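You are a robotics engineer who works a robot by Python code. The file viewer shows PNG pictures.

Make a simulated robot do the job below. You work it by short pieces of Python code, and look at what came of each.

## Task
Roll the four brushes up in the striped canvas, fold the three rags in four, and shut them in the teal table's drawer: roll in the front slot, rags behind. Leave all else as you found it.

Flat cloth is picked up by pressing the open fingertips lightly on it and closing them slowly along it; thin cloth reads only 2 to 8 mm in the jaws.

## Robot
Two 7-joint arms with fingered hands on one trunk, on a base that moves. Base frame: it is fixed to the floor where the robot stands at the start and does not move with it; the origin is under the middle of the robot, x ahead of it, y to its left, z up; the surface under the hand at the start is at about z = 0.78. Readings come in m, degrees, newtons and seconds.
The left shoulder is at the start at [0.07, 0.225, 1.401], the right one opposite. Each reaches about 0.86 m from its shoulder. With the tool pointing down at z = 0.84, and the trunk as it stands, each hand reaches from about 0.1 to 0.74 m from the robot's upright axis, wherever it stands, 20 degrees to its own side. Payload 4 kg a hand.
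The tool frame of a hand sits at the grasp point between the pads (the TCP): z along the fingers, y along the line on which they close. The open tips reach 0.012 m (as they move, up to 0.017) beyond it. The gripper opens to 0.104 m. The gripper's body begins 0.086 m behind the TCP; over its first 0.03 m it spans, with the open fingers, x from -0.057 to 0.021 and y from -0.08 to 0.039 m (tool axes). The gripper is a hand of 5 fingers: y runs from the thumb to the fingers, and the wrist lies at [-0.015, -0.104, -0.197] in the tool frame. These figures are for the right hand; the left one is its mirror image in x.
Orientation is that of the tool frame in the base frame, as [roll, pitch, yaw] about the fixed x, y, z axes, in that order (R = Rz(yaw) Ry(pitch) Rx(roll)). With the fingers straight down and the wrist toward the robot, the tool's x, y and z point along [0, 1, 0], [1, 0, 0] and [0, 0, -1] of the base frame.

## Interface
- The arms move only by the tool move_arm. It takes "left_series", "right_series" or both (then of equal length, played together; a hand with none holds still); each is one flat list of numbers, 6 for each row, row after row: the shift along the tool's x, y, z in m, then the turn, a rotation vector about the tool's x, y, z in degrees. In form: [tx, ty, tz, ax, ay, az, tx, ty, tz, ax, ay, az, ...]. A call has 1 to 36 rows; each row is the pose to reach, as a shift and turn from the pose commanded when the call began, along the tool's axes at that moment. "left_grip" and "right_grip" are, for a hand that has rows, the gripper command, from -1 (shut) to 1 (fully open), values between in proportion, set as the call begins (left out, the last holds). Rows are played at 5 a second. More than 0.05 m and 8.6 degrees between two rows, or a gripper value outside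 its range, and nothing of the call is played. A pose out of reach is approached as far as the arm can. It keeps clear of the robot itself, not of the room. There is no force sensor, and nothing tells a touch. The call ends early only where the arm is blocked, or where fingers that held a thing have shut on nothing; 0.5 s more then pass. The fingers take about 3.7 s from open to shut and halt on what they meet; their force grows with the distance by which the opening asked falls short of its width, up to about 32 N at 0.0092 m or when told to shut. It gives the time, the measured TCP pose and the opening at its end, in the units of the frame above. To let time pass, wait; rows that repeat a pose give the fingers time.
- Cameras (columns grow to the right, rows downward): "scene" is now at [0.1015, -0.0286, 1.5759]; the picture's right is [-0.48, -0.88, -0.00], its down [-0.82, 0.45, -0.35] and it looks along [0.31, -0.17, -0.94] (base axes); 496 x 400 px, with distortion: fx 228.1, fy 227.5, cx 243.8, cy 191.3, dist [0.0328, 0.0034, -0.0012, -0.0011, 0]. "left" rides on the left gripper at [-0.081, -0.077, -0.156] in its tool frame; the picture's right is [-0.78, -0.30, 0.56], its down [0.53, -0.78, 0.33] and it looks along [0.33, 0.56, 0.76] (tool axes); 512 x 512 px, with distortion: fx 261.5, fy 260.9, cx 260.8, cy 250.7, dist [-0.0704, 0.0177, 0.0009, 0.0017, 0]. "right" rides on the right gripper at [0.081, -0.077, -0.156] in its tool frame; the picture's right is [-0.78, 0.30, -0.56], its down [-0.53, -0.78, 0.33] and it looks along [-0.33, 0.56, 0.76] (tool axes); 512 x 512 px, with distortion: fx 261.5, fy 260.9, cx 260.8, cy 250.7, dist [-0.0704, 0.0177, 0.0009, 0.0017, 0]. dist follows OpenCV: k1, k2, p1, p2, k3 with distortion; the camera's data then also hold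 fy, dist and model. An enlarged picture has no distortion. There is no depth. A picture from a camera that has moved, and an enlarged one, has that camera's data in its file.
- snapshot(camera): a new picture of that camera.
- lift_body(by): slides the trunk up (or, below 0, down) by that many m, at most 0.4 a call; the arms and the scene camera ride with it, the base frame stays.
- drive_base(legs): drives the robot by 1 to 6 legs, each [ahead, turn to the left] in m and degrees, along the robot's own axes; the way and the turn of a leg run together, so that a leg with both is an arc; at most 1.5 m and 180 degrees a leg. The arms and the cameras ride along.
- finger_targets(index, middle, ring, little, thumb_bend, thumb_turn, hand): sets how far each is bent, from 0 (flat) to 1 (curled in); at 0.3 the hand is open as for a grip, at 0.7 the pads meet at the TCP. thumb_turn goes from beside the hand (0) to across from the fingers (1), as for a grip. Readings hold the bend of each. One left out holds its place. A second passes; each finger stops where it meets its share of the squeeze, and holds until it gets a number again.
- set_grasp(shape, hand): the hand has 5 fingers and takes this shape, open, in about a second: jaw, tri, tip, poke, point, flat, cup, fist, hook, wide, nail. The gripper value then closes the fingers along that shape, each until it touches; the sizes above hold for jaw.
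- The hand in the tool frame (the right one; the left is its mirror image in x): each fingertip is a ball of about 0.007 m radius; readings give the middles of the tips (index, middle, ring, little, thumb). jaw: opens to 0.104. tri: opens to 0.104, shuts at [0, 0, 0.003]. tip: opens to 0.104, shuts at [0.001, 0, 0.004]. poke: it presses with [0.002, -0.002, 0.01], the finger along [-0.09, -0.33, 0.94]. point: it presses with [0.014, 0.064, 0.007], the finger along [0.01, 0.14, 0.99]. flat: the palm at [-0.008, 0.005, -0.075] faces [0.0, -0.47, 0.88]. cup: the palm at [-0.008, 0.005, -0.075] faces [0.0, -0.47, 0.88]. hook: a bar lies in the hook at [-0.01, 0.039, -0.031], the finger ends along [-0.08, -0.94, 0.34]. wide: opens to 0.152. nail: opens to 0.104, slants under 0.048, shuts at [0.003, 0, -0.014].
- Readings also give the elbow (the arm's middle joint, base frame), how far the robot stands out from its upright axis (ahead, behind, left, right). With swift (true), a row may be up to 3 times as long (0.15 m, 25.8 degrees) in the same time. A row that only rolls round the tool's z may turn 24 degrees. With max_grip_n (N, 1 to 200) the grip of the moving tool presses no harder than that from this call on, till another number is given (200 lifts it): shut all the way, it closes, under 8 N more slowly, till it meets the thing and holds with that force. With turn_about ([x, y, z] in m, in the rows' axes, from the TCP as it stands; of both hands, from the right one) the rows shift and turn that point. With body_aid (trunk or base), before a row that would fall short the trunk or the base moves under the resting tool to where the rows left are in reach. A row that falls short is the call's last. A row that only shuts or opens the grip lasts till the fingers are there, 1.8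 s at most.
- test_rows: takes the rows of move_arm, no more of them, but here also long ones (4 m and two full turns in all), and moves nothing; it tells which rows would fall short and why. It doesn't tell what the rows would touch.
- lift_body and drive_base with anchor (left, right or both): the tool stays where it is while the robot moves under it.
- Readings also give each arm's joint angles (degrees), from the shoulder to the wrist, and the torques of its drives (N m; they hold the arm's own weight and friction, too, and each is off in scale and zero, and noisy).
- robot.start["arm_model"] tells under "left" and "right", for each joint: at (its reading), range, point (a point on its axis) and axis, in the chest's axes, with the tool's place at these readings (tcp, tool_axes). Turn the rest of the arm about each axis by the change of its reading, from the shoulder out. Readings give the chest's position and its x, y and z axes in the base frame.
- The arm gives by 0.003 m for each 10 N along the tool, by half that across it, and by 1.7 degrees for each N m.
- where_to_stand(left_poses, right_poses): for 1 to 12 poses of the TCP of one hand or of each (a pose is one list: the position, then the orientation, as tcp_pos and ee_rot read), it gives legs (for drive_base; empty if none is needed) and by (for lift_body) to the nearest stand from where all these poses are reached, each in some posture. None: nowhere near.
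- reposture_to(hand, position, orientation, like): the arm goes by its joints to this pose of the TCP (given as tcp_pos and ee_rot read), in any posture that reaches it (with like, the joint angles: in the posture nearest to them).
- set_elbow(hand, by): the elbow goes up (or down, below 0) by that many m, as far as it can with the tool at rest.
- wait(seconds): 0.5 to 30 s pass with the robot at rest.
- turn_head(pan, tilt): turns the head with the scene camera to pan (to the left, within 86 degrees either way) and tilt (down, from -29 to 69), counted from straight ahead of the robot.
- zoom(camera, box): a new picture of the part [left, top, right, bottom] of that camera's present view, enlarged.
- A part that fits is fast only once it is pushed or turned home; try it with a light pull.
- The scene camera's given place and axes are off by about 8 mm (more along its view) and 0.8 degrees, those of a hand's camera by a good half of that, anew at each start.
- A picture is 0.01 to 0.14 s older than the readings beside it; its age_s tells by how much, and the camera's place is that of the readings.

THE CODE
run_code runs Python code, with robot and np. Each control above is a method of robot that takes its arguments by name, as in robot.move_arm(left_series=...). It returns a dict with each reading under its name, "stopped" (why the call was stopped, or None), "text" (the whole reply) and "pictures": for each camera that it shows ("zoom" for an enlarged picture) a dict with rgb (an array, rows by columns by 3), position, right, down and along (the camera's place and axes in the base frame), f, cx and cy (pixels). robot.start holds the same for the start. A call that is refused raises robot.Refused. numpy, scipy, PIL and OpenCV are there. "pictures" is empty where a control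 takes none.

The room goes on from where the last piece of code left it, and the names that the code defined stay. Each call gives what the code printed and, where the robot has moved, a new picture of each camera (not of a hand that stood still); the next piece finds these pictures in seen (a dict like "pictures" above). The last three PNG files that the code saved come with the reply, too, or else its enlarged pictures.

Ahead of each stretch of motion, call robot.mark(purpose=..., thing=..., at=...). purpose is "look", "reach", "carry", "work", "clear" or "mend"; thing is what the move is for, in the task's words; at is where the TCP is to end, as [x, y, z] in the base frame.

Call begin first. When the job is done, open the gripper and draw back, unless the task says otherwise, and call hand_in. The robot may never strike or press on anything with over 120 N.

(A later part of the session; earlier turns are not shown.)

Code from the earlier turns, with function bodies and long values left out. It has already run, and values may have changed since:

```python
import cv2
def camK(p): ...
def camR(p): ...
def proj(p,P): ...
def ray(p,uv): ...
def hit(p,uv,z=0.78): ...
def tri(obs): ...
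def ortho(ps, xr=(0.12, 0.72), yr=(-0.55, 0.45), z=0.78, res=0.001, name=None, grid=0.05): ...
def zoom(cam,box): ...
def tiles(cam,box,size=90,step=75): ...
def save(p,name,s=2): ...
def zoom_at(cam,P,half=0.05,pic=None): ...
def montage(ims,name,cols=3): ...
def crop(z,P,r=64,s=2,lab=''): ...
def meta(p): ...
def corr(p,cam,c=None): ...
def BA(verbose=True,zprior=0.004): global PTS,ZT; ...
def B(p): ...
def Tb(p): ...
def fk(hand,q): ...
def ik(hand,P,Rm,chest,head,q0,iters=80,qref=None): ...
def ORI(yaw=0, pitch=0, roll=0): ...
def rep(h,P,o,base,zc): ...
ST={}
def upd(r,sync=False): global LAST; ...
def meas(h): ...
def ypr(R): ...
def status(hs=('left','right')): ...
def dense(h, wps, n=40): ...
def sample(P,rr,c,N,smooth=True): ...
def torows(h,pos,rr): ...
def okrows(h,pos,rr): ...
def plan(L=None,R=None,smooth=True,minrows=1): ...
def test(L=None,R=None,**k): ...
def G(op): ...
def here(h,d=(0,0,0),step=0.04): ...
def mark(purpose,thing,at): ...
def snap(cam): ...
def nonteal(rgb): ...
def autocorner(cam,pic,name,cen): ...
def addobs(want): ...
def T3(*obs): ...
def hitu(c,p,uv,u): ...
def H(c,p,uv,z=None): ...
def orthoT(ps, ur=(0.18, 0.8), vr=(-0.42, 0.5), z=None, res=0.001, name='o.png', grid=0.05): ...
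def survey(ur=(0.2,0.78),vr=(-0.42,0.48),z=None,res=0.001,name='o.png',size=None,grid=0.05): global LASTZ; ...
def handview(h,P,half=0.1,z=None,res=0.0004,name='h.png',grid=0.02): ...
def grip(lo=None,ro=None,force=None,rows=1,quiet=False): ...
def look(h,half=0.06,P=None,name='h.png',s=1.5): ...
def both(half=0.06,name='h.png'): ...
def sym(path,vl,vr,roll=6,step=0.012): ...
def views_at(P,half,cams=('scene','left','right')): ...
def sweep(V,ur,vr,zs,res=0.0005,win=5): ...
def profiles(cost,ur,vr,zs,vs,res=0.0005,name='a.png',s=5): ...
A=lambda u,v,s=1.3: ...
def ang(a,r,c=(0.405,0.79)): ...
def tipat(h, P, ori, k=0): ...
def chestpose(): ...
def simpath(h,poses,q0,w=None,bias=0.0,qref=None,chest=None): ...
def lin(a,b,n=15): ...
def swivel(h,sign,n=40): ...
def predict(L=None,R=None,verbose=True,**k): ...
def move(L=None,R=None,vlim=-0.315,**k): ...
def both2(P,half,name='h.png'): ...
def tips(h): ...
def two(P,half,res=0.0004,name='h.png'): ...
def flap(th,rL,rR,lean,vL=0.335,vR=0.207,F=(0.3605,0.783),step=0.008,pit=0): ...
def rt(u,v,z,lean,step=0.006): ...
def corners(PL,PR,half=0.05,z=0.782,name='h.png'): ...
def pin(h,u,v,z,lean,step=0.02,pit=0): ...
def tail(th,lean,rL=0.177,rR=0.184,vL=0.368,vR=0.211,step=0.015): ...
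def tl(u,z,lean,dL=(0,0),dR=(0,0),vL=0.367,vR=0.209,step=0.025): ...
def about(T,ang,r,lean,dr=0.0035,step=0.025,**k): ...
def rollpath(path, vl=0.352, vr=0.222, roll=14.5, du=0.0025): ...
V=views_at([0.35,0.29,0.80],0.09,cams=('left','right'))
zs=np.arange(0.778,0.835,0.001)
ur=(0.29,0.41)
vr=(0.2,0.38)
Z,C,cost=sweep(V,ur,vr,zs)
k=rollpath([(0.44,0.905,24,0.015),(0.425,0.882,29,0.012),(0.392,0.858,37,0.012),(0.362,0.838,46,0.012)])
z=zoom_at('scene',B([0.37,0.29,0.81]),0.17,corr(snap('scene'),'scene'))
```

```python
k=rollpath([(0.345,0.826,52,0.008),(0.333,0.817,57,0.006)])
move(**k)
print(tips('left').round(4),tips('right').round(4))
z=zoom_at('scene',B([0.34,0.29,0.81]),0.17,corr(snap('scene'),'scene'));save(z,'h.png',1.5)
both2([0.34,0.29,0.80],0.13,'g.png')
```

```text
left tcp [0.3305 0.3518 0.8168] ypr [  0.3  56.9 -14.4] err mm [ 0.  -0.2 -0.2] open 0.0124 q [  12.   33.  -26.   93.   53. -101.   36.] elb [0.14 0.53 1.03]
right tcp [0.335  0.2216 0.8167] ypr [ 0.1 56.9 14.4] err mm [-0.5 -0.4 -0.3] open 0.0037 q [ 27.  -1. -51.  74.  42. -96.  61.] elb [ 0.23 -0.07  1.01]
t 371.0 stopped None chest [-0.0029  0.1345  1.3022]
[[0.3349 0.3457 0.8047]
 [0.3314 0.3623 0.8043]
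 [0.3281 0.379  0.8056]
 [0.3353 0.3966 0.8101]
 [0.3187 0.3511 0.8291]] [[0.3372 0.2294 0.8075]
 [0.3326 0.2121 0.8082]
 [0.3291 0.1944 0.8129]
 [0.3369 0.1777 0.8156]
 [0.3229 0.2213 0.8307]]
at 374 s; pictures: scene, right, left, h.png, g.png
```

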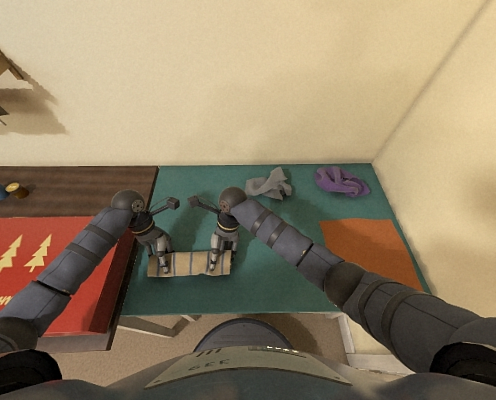

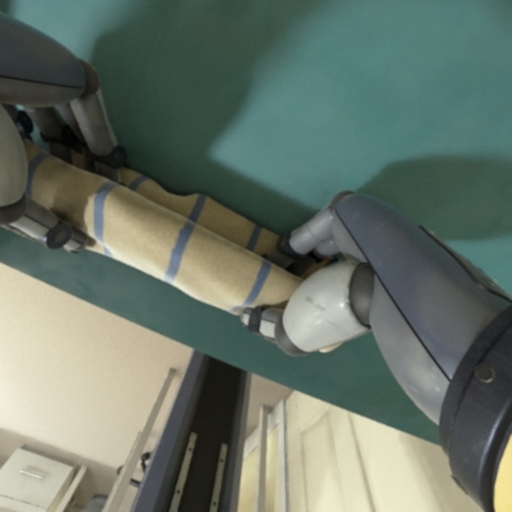

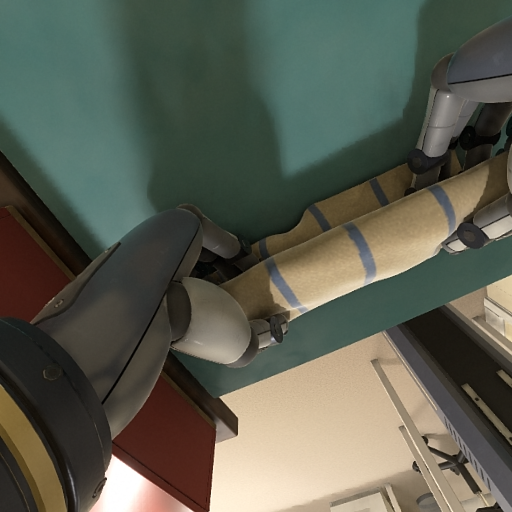

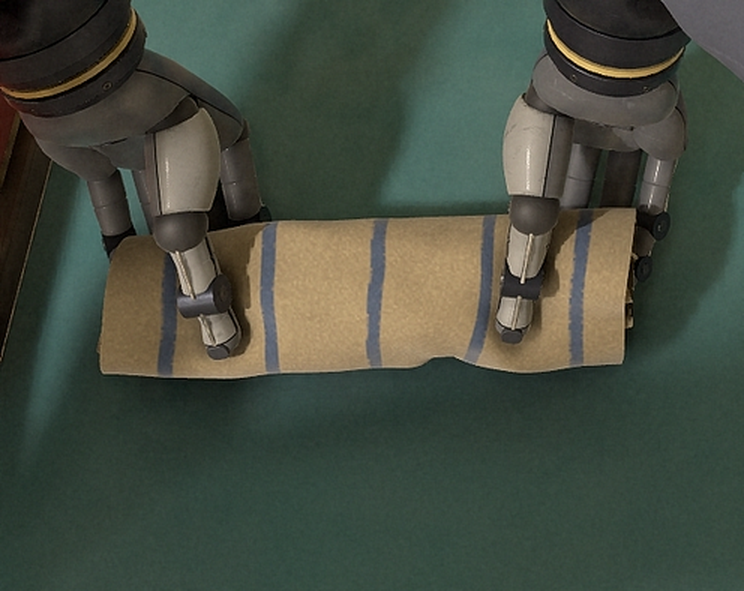

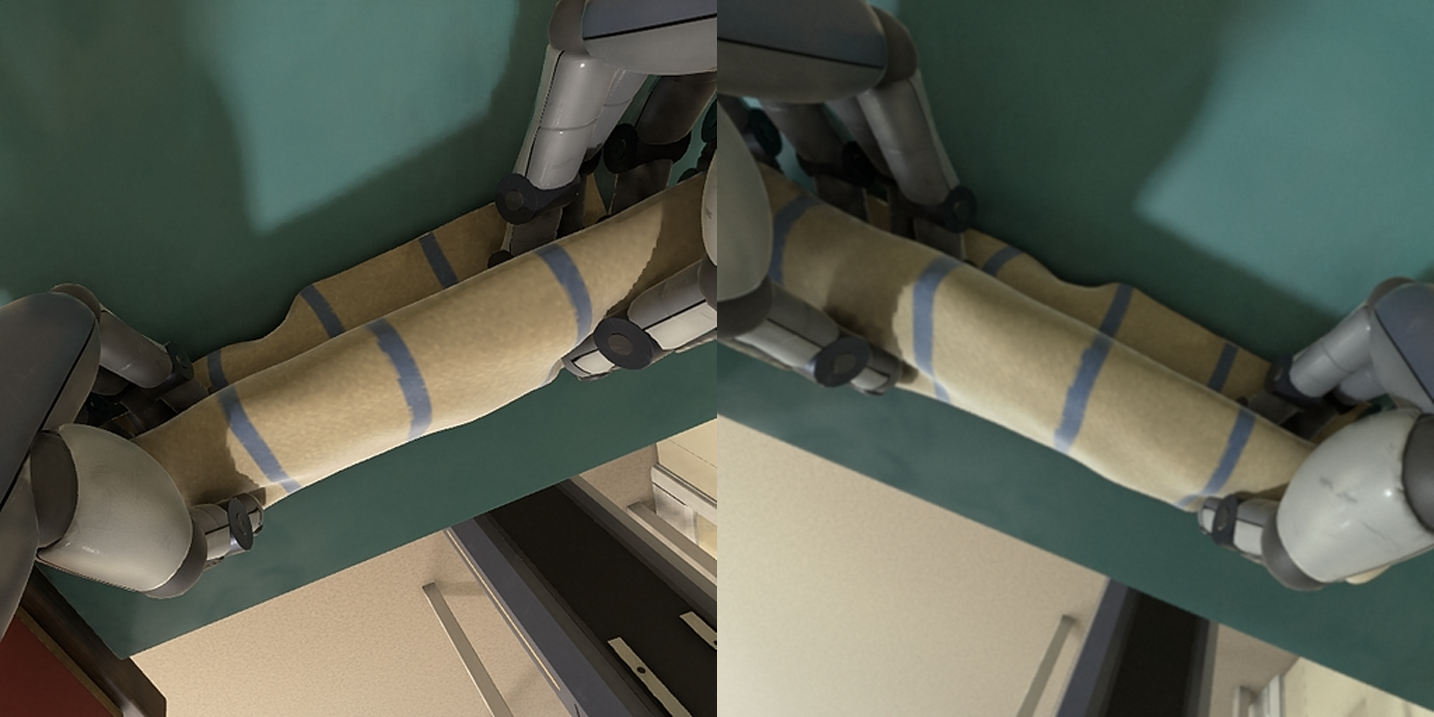

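```python
zl=look('left',0.13,P=[0.34,0.29,0.80],name=None);zr=look('right',0.13,P=[0.34,0.29,0.80],name=None)
print('R index PIP',T3(('left',zl,(513/1.4,200/1.4)),('right',zr,((1297-717)/1.4,350/1.4))))
print('L index PIP',T3(('left',zl,(178/1.4,362/1.4)),('right',zr,((963-717)/1.4,208/1.4))))
print('tail edge stripe mid',T3(('left',zl,(308/1.4,285/1.4)),('right',zr,((1125-717)/1.4,285/1.4))))
print('tail edge stripe r',T3(('left',zl,(425/1.4,234/1.4)),('right',zr,((1232-717)/1.4,342/1.4))))
V=views_at([0.34,0.29,0.81],0.09)
zs=np.arange(0.778,0.86,0.001);ur=(0.28,0.40);vr=(0.2,0.38)
Z,C,cost=sweep(V,ur,vr,zs)
profiles(cost,ur,vr,zs,[0.33,0.282,0.26,0.24],name='h.png',s=5)
```

```text
R index PIP (array([0.3821, 0.227 , 0.8177]), [0.005, 0.005])
L index PIP (array([0.3743, 0.3469, 0.8069]), [0.0007, 0.0007])
tail edge stripe mid (array([0.3709, 0.2913, 0.7876]), [0.0005, 0.0005])
tail edge stripe r (array([0.3687, 0.2438, 0.7859]), [0.0002, 0.0002])
at 374 s; pictures: h.png
```

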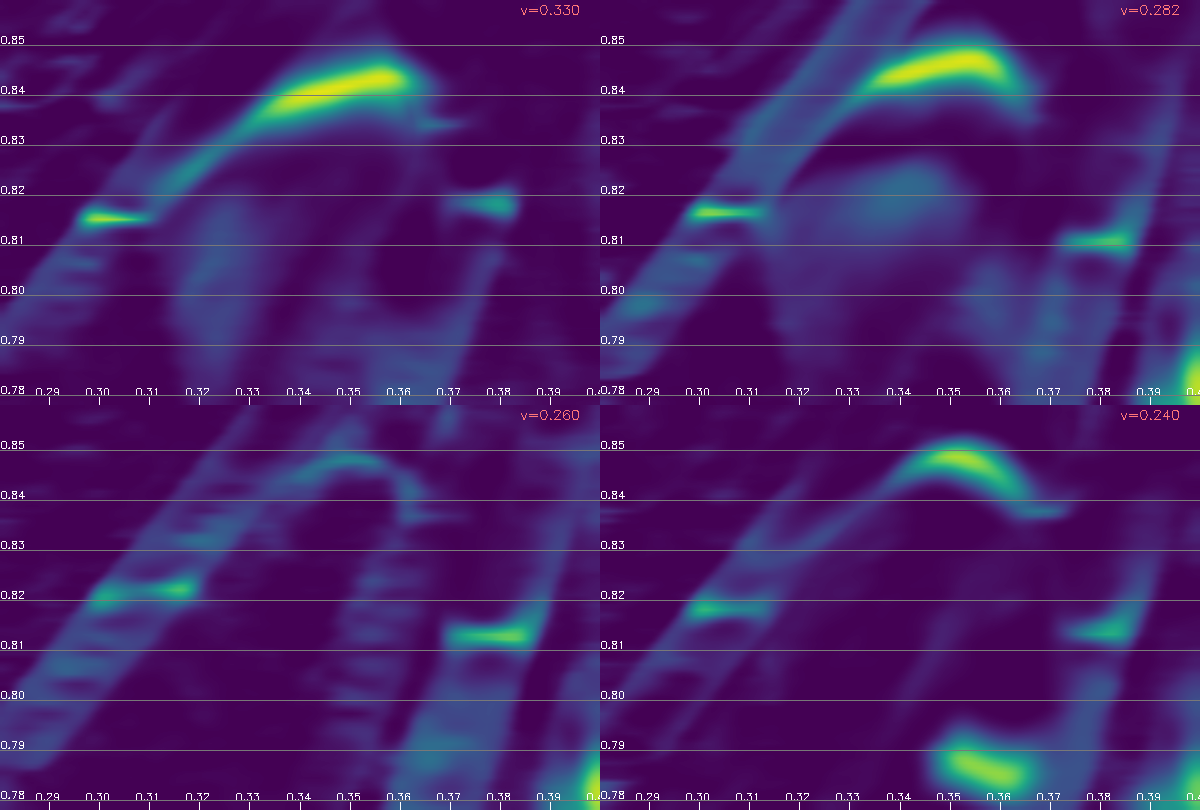

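```python
k=rollpath([(0.331,0.809,63,0.005)])
move(**k)
mark('clear','canvas roll',[0.40,0.375,0.84])
move(L=[([0.333,0.356,0.814],(0,63,-14.5),0.004),([0.385,0.378,0.816],(0,55,-10),0.012),([0.41,0.385,0.85],(-5,35,-5),0.02,8)],lo=0.04)
z=zoom_at('scene',B([0.34,0.29,0.81]),0.17,corr(snap('scene'),'scene'));save(z,'h.png',1.5)
both2([0.34,0.29,0.80],0.13,'g.png')
```

```text
left tcp [0.3302 0.3523 0.8116] ypr [  0.4  62.6 -14.2] err mm [1.7 0.3 2.6] open 0.0105 q [  15.   31.  -28.   86.   54. -104.   35.] elb [0.16 0.52 1.03]
right tcp [0.333  0.222  0.8094] ypr [-0.  62.9 14.2] err mm [-0.5 -0.   0.4] open 0.0037 q [ 30.  -2. -53.  67.  49. -95.  60.] elb [ 0.24 -0.07  1.02]
t 374.8 stopped None chest [-0.0034  0.1344  1.3016]
left tcp [0.4101 0.385  0.8501] ypr [-5.2 35.  -5.1] err mm [0.1 0.  0.1] open 0.04 q [ 18.  40. -31. 100.  46. -91.  29.] elb [0.17 0.56 1.06]
t 378.3 stopped None chest [-0.003   0.1346  1.3023]
at 379 s; pictures: scene, right, left, h.png, g.png
```

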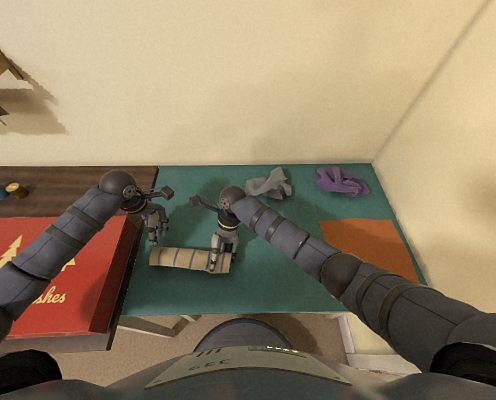

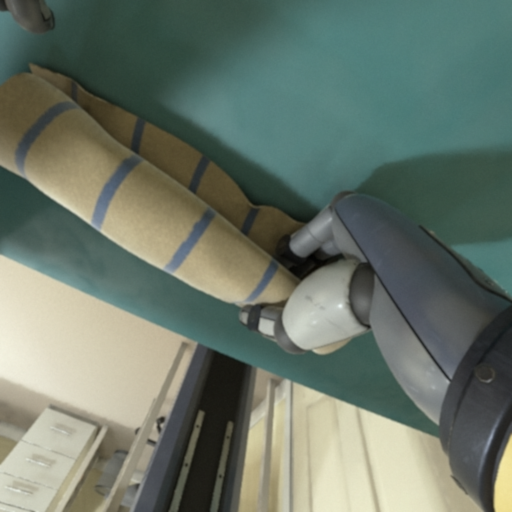

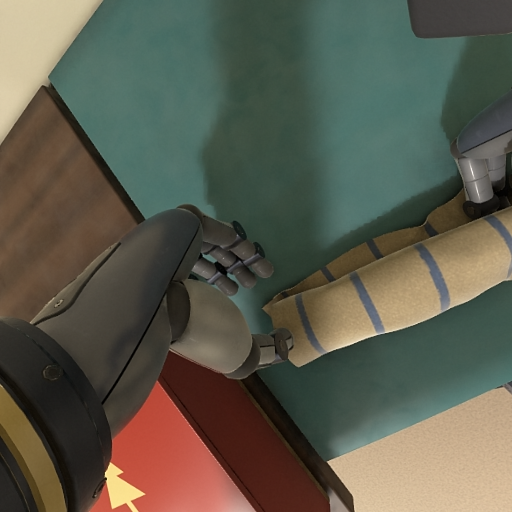

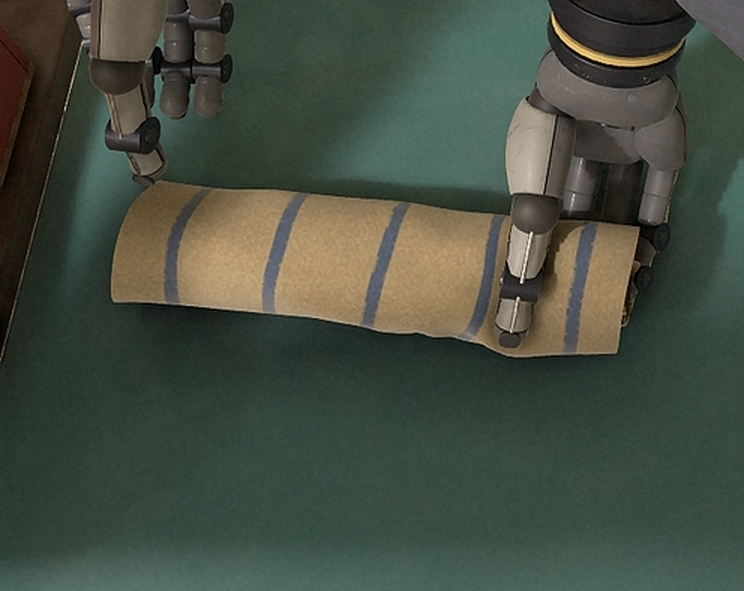

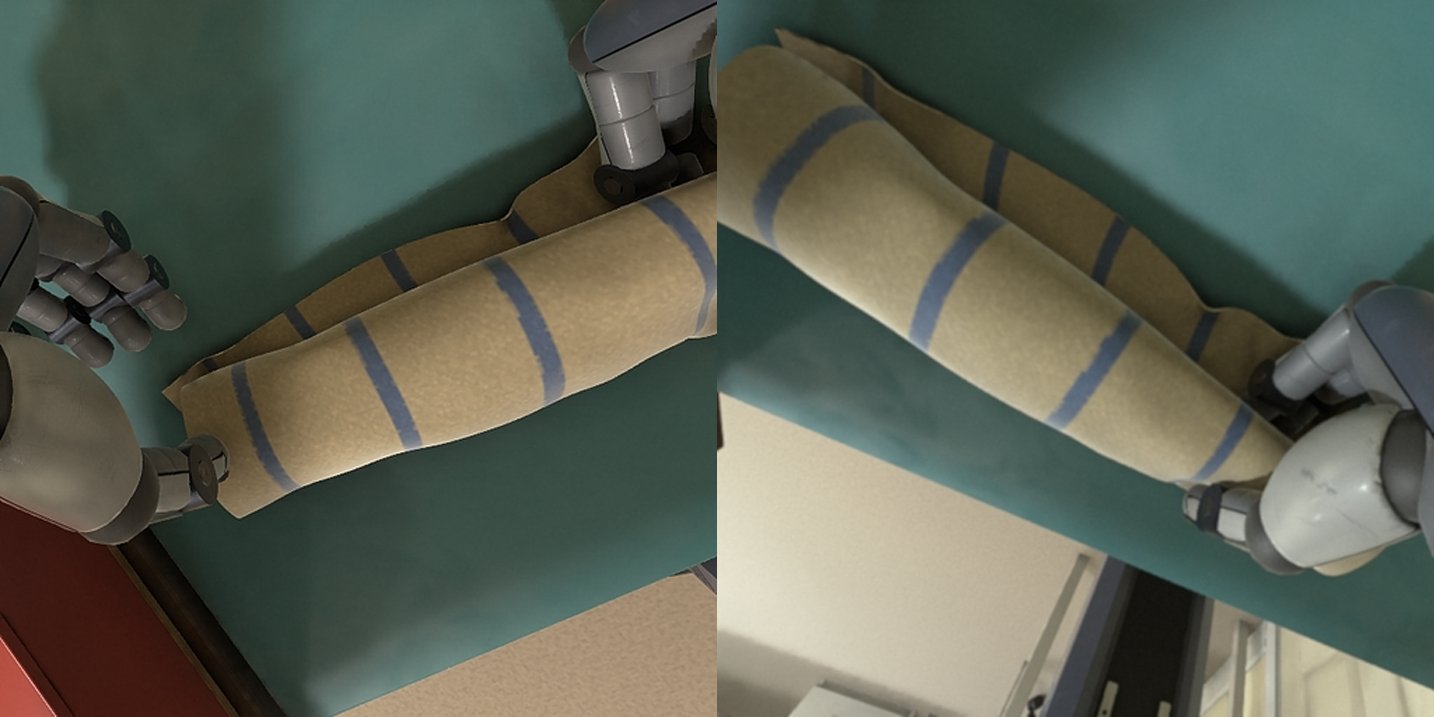

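```python
R=[([0.337,0.219,0.814],(0,63,14.5),0.003),([0.385,0.175,0.815],(0,57,10),0.012),([0.41,0.14,0.85],(5,35,5),0.02,8)]
predict(R=R)
move(R=R,ro=0.04)
survey((0.26,0.46),(0.12,0.44),z=0.80,res=0.0003,grid=0.02)
both2([0.36,0.29,0.80],0.14,'g.png')
V=views_at([0.36,0.29,0.80],0.12)
zs=np.arange(0.778,0.84,0.001);ur=(0.30,0.43);vr=(0.17,0.40)
Z,C,cost=sweep(V,ur,vr,zs)
profiles(cost,ur,vr,zs,[0.375,0.33,0.282,0.235],name='h.png',s=5)
```

```text
right end q [ 35.  12. -59.  89.  37. -94.  55.] elbow end [ 0.26 -0.14  1.04] v range [-0.143 -0.066] zmin 1.023 wrist v min 0.11 wrist zmin 0.988
right tcp [0.4096 0.1402 0.8509] ypr [ 5.2 34.6  4.9] err mm [-0.4  0.2  0.9] open 0.0397 q [ 35.  12. -58.  90.  36. -94.  55.] elb [ 0.26 -0.14  1.04]
t 381.5 stopped None chest [-0.0028  0.1347  1.3023]
at 381 s; pictures: scene, right, o.png, g.png, h.png
```

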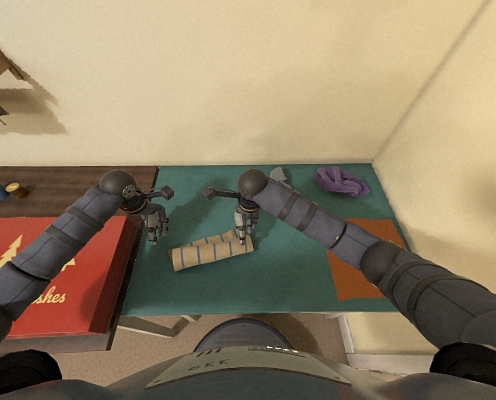

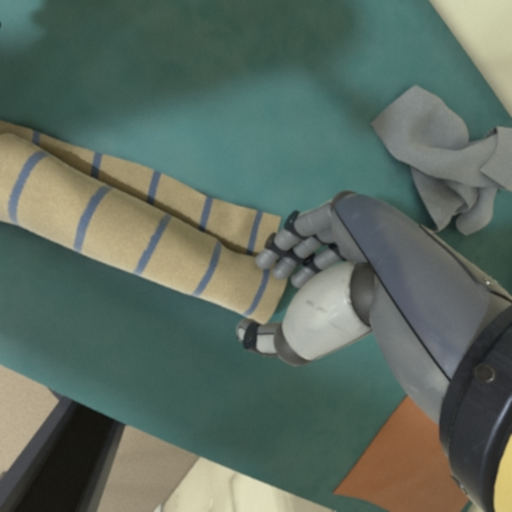

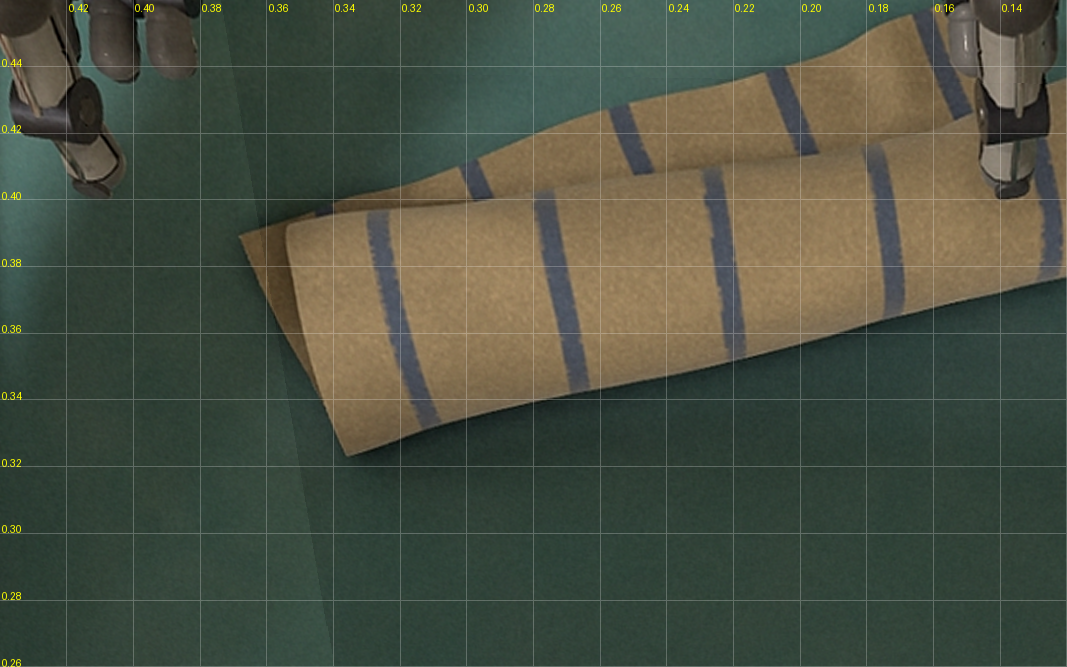

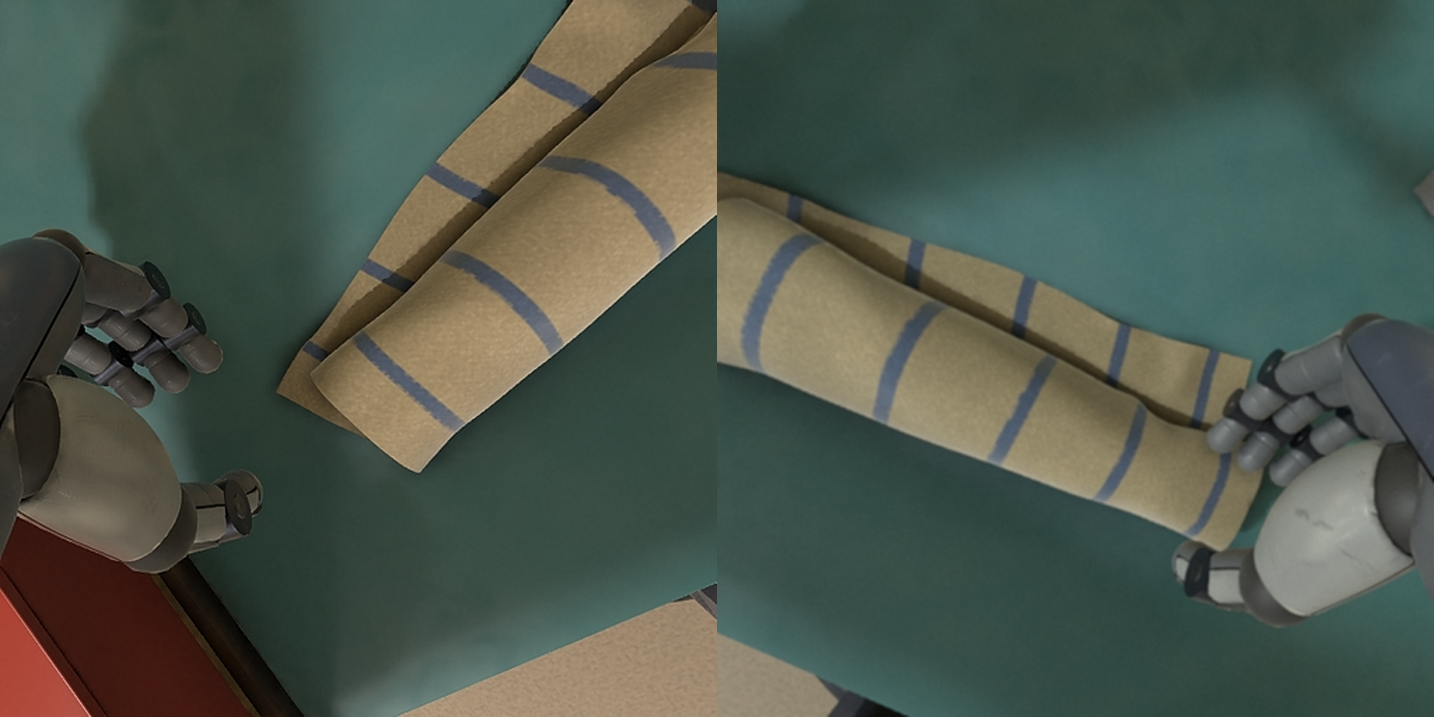

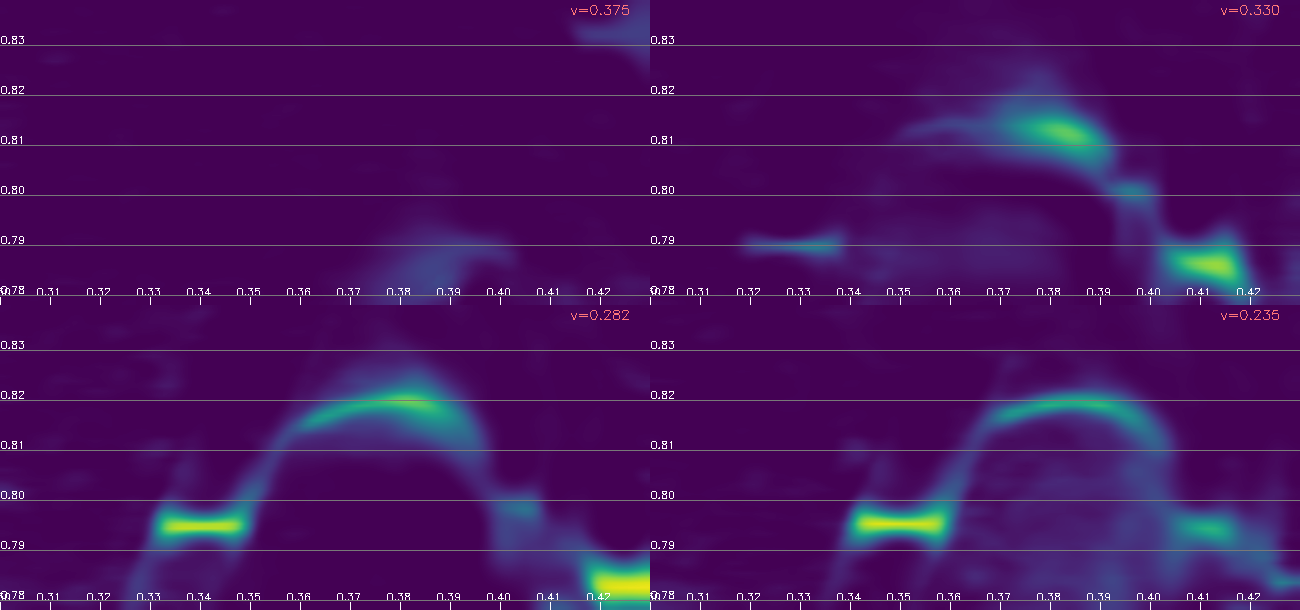

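```python
survey((0.28,0.52),(0.06,0.42),z=0.79,res=0.0004,grid=0.02)
two([0.40,0.235,0.783],0.15,res=0.0005)
ims=[look('left',0.05,P=[0.36,0.345,0.795],name=None)['rgb'],look('right',0.05,P=[0.41,0.11,0.795],name=None)['rgb']]
montage([cv2.resize(i,None,fx=1.4,fy=1.4,interpolation=cv2.INTER_CUBIC) for i in ims],'g.png',2)
```

```text
at 381 s; pictures: o.png, h.png, g.png
```

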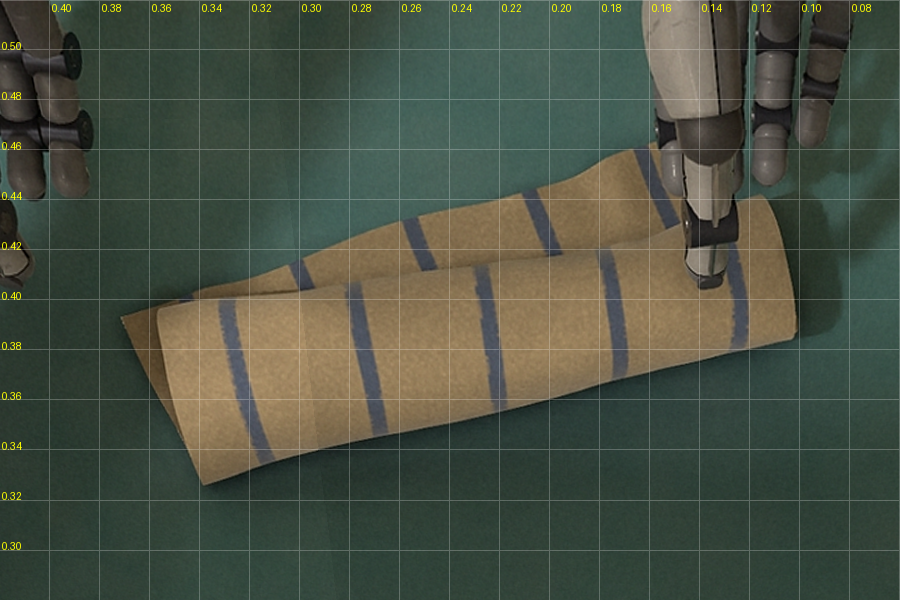

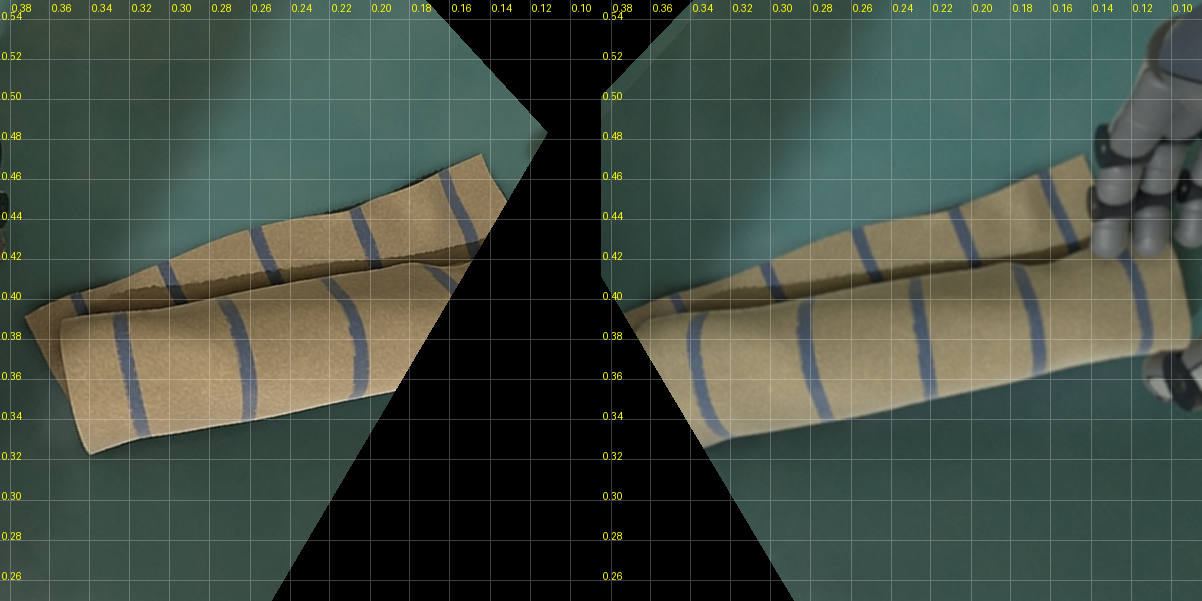

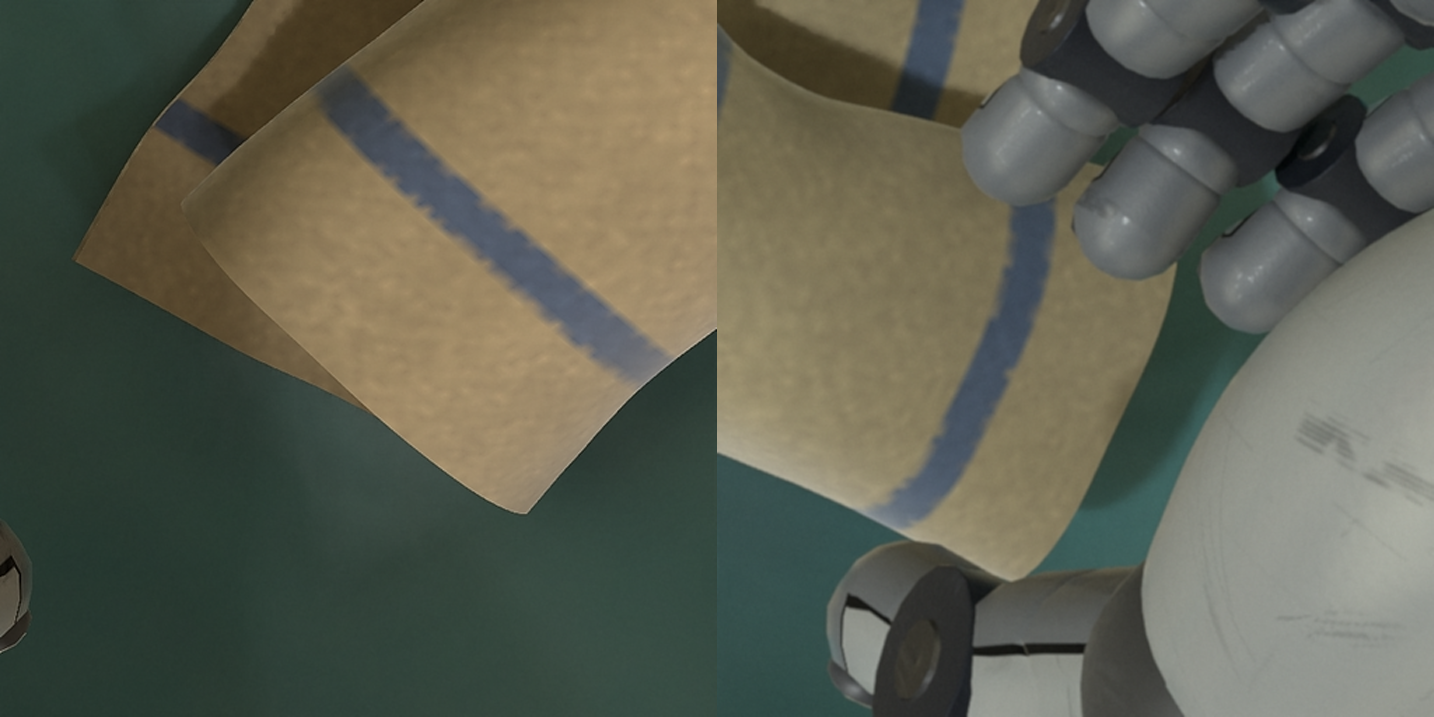

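```python
d=np.array([np.cos(np.radians(14)),np.sin(np.radians(14)),0])
S=np.array([0.316,0.198,0.745])
for p in (-23,-18):
    test(L=[(S+[0,0,0.10],(14,p,0),0.04),(S,(14,p,0),0.04),(S+0.16*d,(14,p,0),0.04)])
predict(L=[(S+[0,0,0.10],(14,-23,0),0.04),(S,(14,-23,0),0.04),(S+0.16*d,(14,-23,0),0.04)])
predict(R=[([0.42,0.06,0.88],(0,10,0),0.04),([0.40,-0.05,0.88],(0,0,0),0.04)])
```

```text
rows 18 every row is in reach
left fingertips at the last pose, as now bent (base frame): [[0.531, 0.15, 0.752], [0.53, 0.167, 0.752], [0.528, 0.184, 0.755], [0.523, 0.199, 0.767], [0.48, 0.152, 0.731]]
rows 18 every row is in reach
left fingertips at the last pose, as now bent (base frame): [[0.532, 0.15, 0.749], [0.53, 0.167, 0.749], [0.529, 0.184, 0.752], [0.525, 0.199, 0.765], [0.479, 0.152, 0.733]]
left end q [  8.  18. -58.  85. -47. -64.  93.] elbow end [0.12 0.44 0.99] v range [0.444 0.56 ] zmin 0.983 wrist v min 0.171 wrist zmin 0.886
right end q [ 19.  51. -59. 127.   7. -74.  69.] elbow end [ 0.15 -0.34  1.1 ] v range [-0.337 -0.153] zmin 1.039 wrist v min -0.065 wrist zmin 1.077
at 381 s; pictures: scene
```

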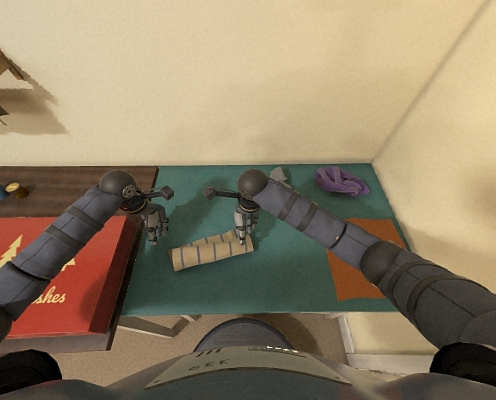

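```python
R=[([0.46,0.0,0.87],(15,0,0),0.04)]
L=[([0.318,0.198,0.845],(14,-23,0),0.04,8)]
predict(L,R)
mark('reach','canvas roll',[0.316,0.198,0.745])
move(L,R)
upd(robot.set_grasp(shape='flat',hand='left'))
print(ST['left_fingertips'],ST['left_bend']);print(tips('left').round(4))
look('right',0.16,P=[0.33,0.2,0.88],name='g.png')
```

```text
left end q [-13.  19. -62. 115. -62. -81.  81.] elbow end [0.01 0.45 0.99] v range [0.448 0.562] zmin 0.99 wrist v min 0.171 wrist zmin 0.986
right end q [ 25.  41. -57. 114.  16. -65.  48.] elbow end [ 0.19 -0.3   1.07] v range [-0.297 -0.151] zmin 1.04 wrist v min -0.041 wrist zmin 1.067
left tcp [0.318 0.198 0.845] ypr [ 14.2 -22.8   0.1] err mm [-0.  0.  0.] open 0.0397 q [-12.  18. -62. 115. -61. -81.  81.] elb [0.01 0.45 0.99]
right tcp [0.4606 0.0001 0.8711] ypr [15.4  0.  -0.2] err mm [0.6 0.1 1.1] open 0.0397 q [ 26.  42. -58. 114.  17. -65.  48.] elb [ 0.19 -0.3   1.07]
t 383.7 stopped None chest [-0.0027  0.1347  1.3022]
[[-0.0108, 0.0935, -0.0216], [0.0106, 0.1037, -0.0174], [0.0315, 0.0902, -0.017], [0.0534, 0.0709, -0.0321], [-0.0456, 0.0533, -0.0463]] [0.03, 0.02, 0.07, 0.09, 0.34, 0.18]
[[0.3962 0.2063 0.9013]
 [0.4017 0.2298 0.9014]
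 [0.3847 0.247  0.8959]
 [0.3564 0.2625 0.9024]
 [0.3595 0.1612 0.9085]]
Traceback (most recent call last):
  File "code138", line 8, in <module>
    look('right',0.16,P=[0.33,0.2,0.88],name='g.png')
    ~~~~^^^^^^^^^^^^^^^^^^^^^^^^^^^^^^^^^^^^^^^^^^^^^
  File "code21", line 3, in look
    p=snap(h);z=zoom_at(h,meas(h)[0] if P is None else B(P),half,corr(p,h))
                ~~~~~~~^^^^^^^^^^^^^^^^^^^^^^^^^^^^^^^^^^^^^^^^^^^^^^^^^^^^
  File "code4", line 7, in zoom_at
    return zoom(cam,[u0,v0,u0+2*r,v0+2*rv])
  File "code2", line 54, in zoom
    def zoom(cam,box): return robot.zoom(camera=cam,box=[int(b) for b in box])['pictures']['zoom']
                              ~~~~~~~~~~^^^^^^^^^^^^^^^^^^^^^^^^^^^^^^^^^^^^^^
Refused: -800 is not a number from 0 to 512
at 385 s; pictures: scene, right, left
```

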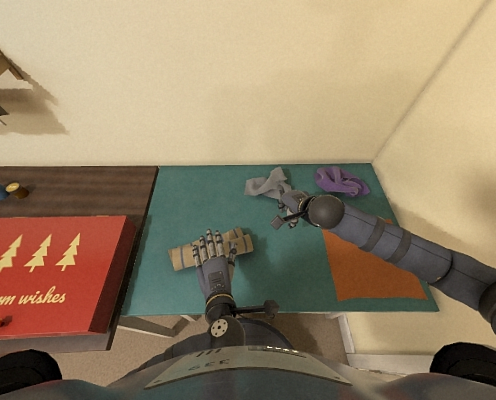

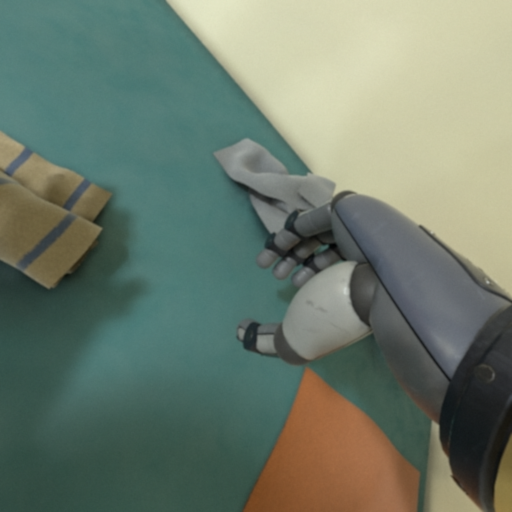

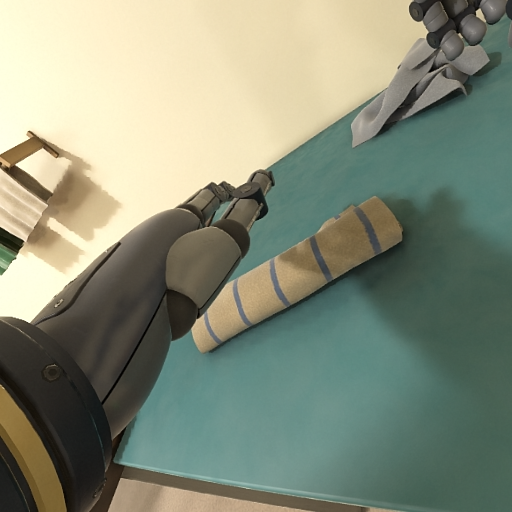

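```python
o=(14,-26,0)
move(L=[([0.318,0.198,0.775],o,0.02),([0.320,0.1985,0.754],o,0.005)])
print(tips('left').round(4),ST['left_bend'])
mark('work','canvas roll',[0.475,0.237,0.745])
S=np.array([0.320,0.1985,0.754])
move(L=[(S+0.07*d+[0,0,-0.004],o,0.008)])
print(tips('left').round(4),ST['left_bend'])
survey((0.30,0.56),(0.06,0.42),z=0.79,res=0.0005,grid=0.02)
```

```text
left tcp [0.3204 0.1982 0.7546] ypr [ 14.2 -26.3   0. ] err mm [ 0.4 -0.3  0.6] open 0.0 q [-11.  16. -63.  94. -68. -74.  99.] elb [0.02 0.44 0.98]
t 386.9 stopped None chest [-0.0034  0.1343  1.302 ]
[[0.3966 0.205  0.8211]
 [0.4018 0.2307 0.8202]
 [0.3875 0.2481 0.8192]
 [0.3565 0.264  0.8198]
 [0.3601 0.166  0.822 ]] [0.0, 0.0, 0.0, 0.0, 0.32, 0.0]
left tcp [0.3877 0.2153 0.7516] ypr [ 14.2 -26.2  -0.1] err mm [-0.3 -0.1  1.6] open 0.0 q [ -4.  17. -59.  92. -61. -69.  96.] elb [0.06 0.44 0.98]
t 389.3 stopped None chest [-0.0034  0.1343  1.302 ]
[[0.4643 0.2226 0.8171]
 [0.4688 0.2464 0.8149]
 [0.4533 0.2645 0.816 ]
 [0.4247 0.281  0.8168]
 [0.4267 0.1831 0.8196]] [0.0, 0.0, 0.0, 0.0, 0.32, 0.0]
at 390 s; pictures: scene, left, o.png
```

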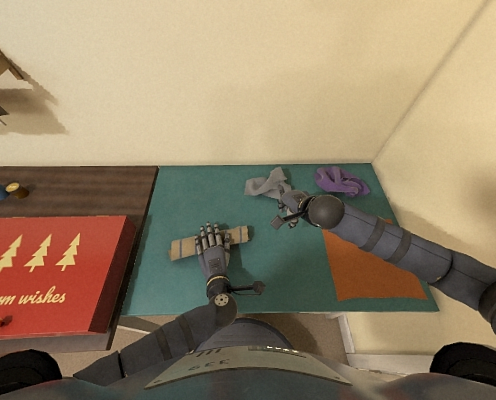

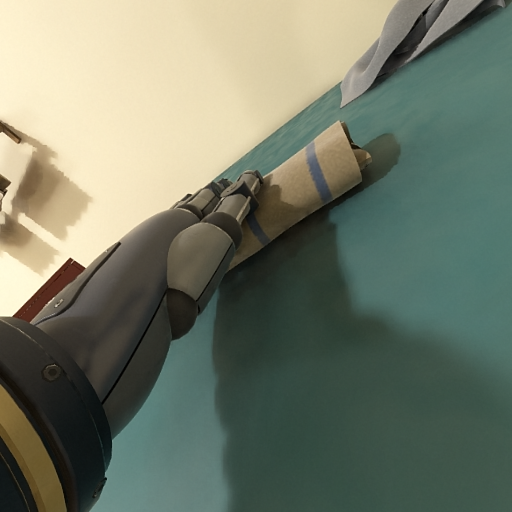

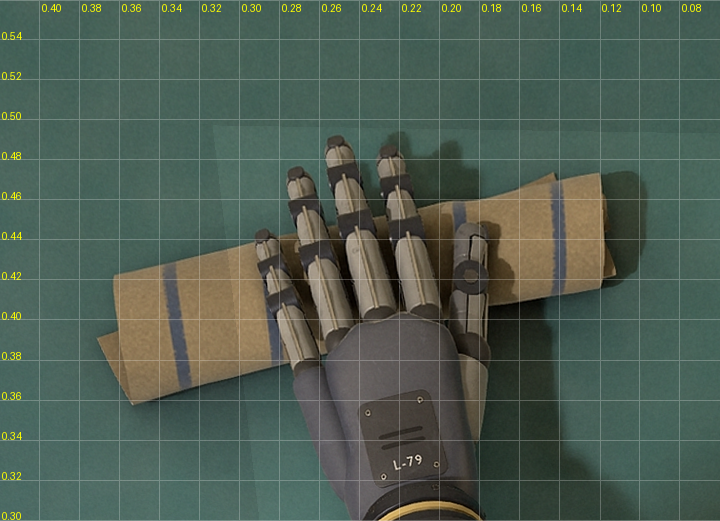

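```python
move(L=[(S+0.14*d+[0,0,-0.006],o,0.008)])
print(tips('left').round(4),ST['left_bend'])
survey((0.32,0.58),(0.06,0.42),z=0.79,res=0.0005,grid=0.02)
```

```text
left tcp [0.4557 0.2328 0.748 ] ypr [ 14.2 -26.   -0. ] err mm [-0.2  0.4  0. ] open 0.0 q [  4.  16. -56.  86. -55. -63.  95.] elb [0.1  0.44 0.98]
t 392.2 stopped None chest [-0.0032  0.1343  1.3019]
[[0.5326 0.2401 0.8133]
 [0.5371 0.2638 0.811 ]
 [0.5216 0.282  0.8122]
 [0.493  0.2985 0.8131]
 [0.4947 0.1997 0.8148]] [0.0, 0.0, 0.0, 0.0, 0.32, 0.0]
at 393 s; pictures: scene, left, o.png
```

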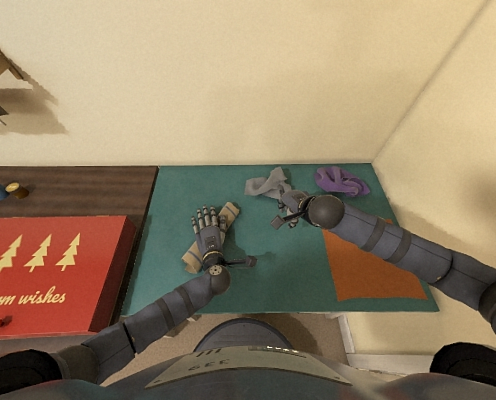

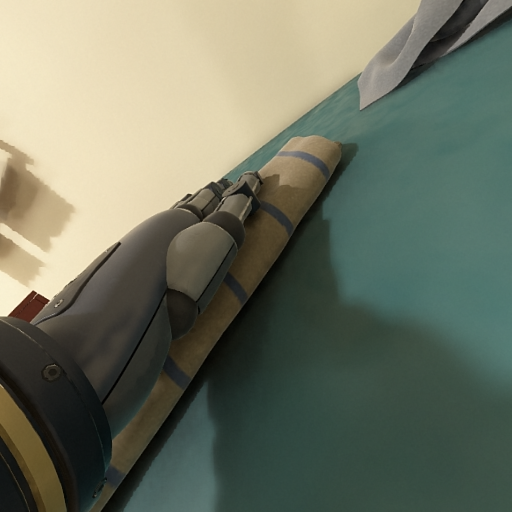

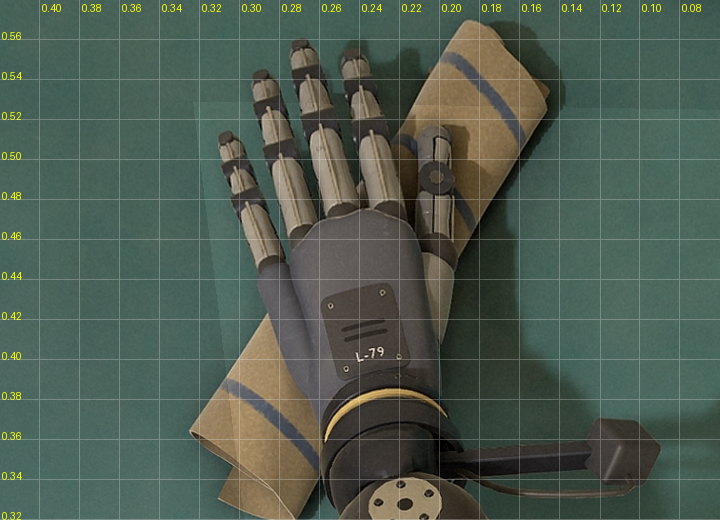

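```python
mark('clear','canvas roll',[0.42,0.36,0.88])
move(L=[(here('left',(0,0,0.04))[0],o,0.012),([0.43,0.30,0.85],(20,-15,0),0.04),([0.42,0.36,0.88],(30,0,0),0.04)])
survey((0.26,0.60),(0.08,0.42),z=0.79,res=0.0004,grid=0.02)
both2([0.44,0.235,0.80],0.16,'g.png')
```

```text
left tcp [0.42   0.3604 0.8801] ypr [30.2  0.1  0.1] err mm [-0.   0.4  0.1] open 0.0 q [  2.  31. -31. 123.  -7. -92.  67.] elb [0.09 0.52 1.01]
t 395.1 stopped None chest [-0.003   0.1343  1.3021]
at 395 s; pictures: scene, left, o.png, g.png
```

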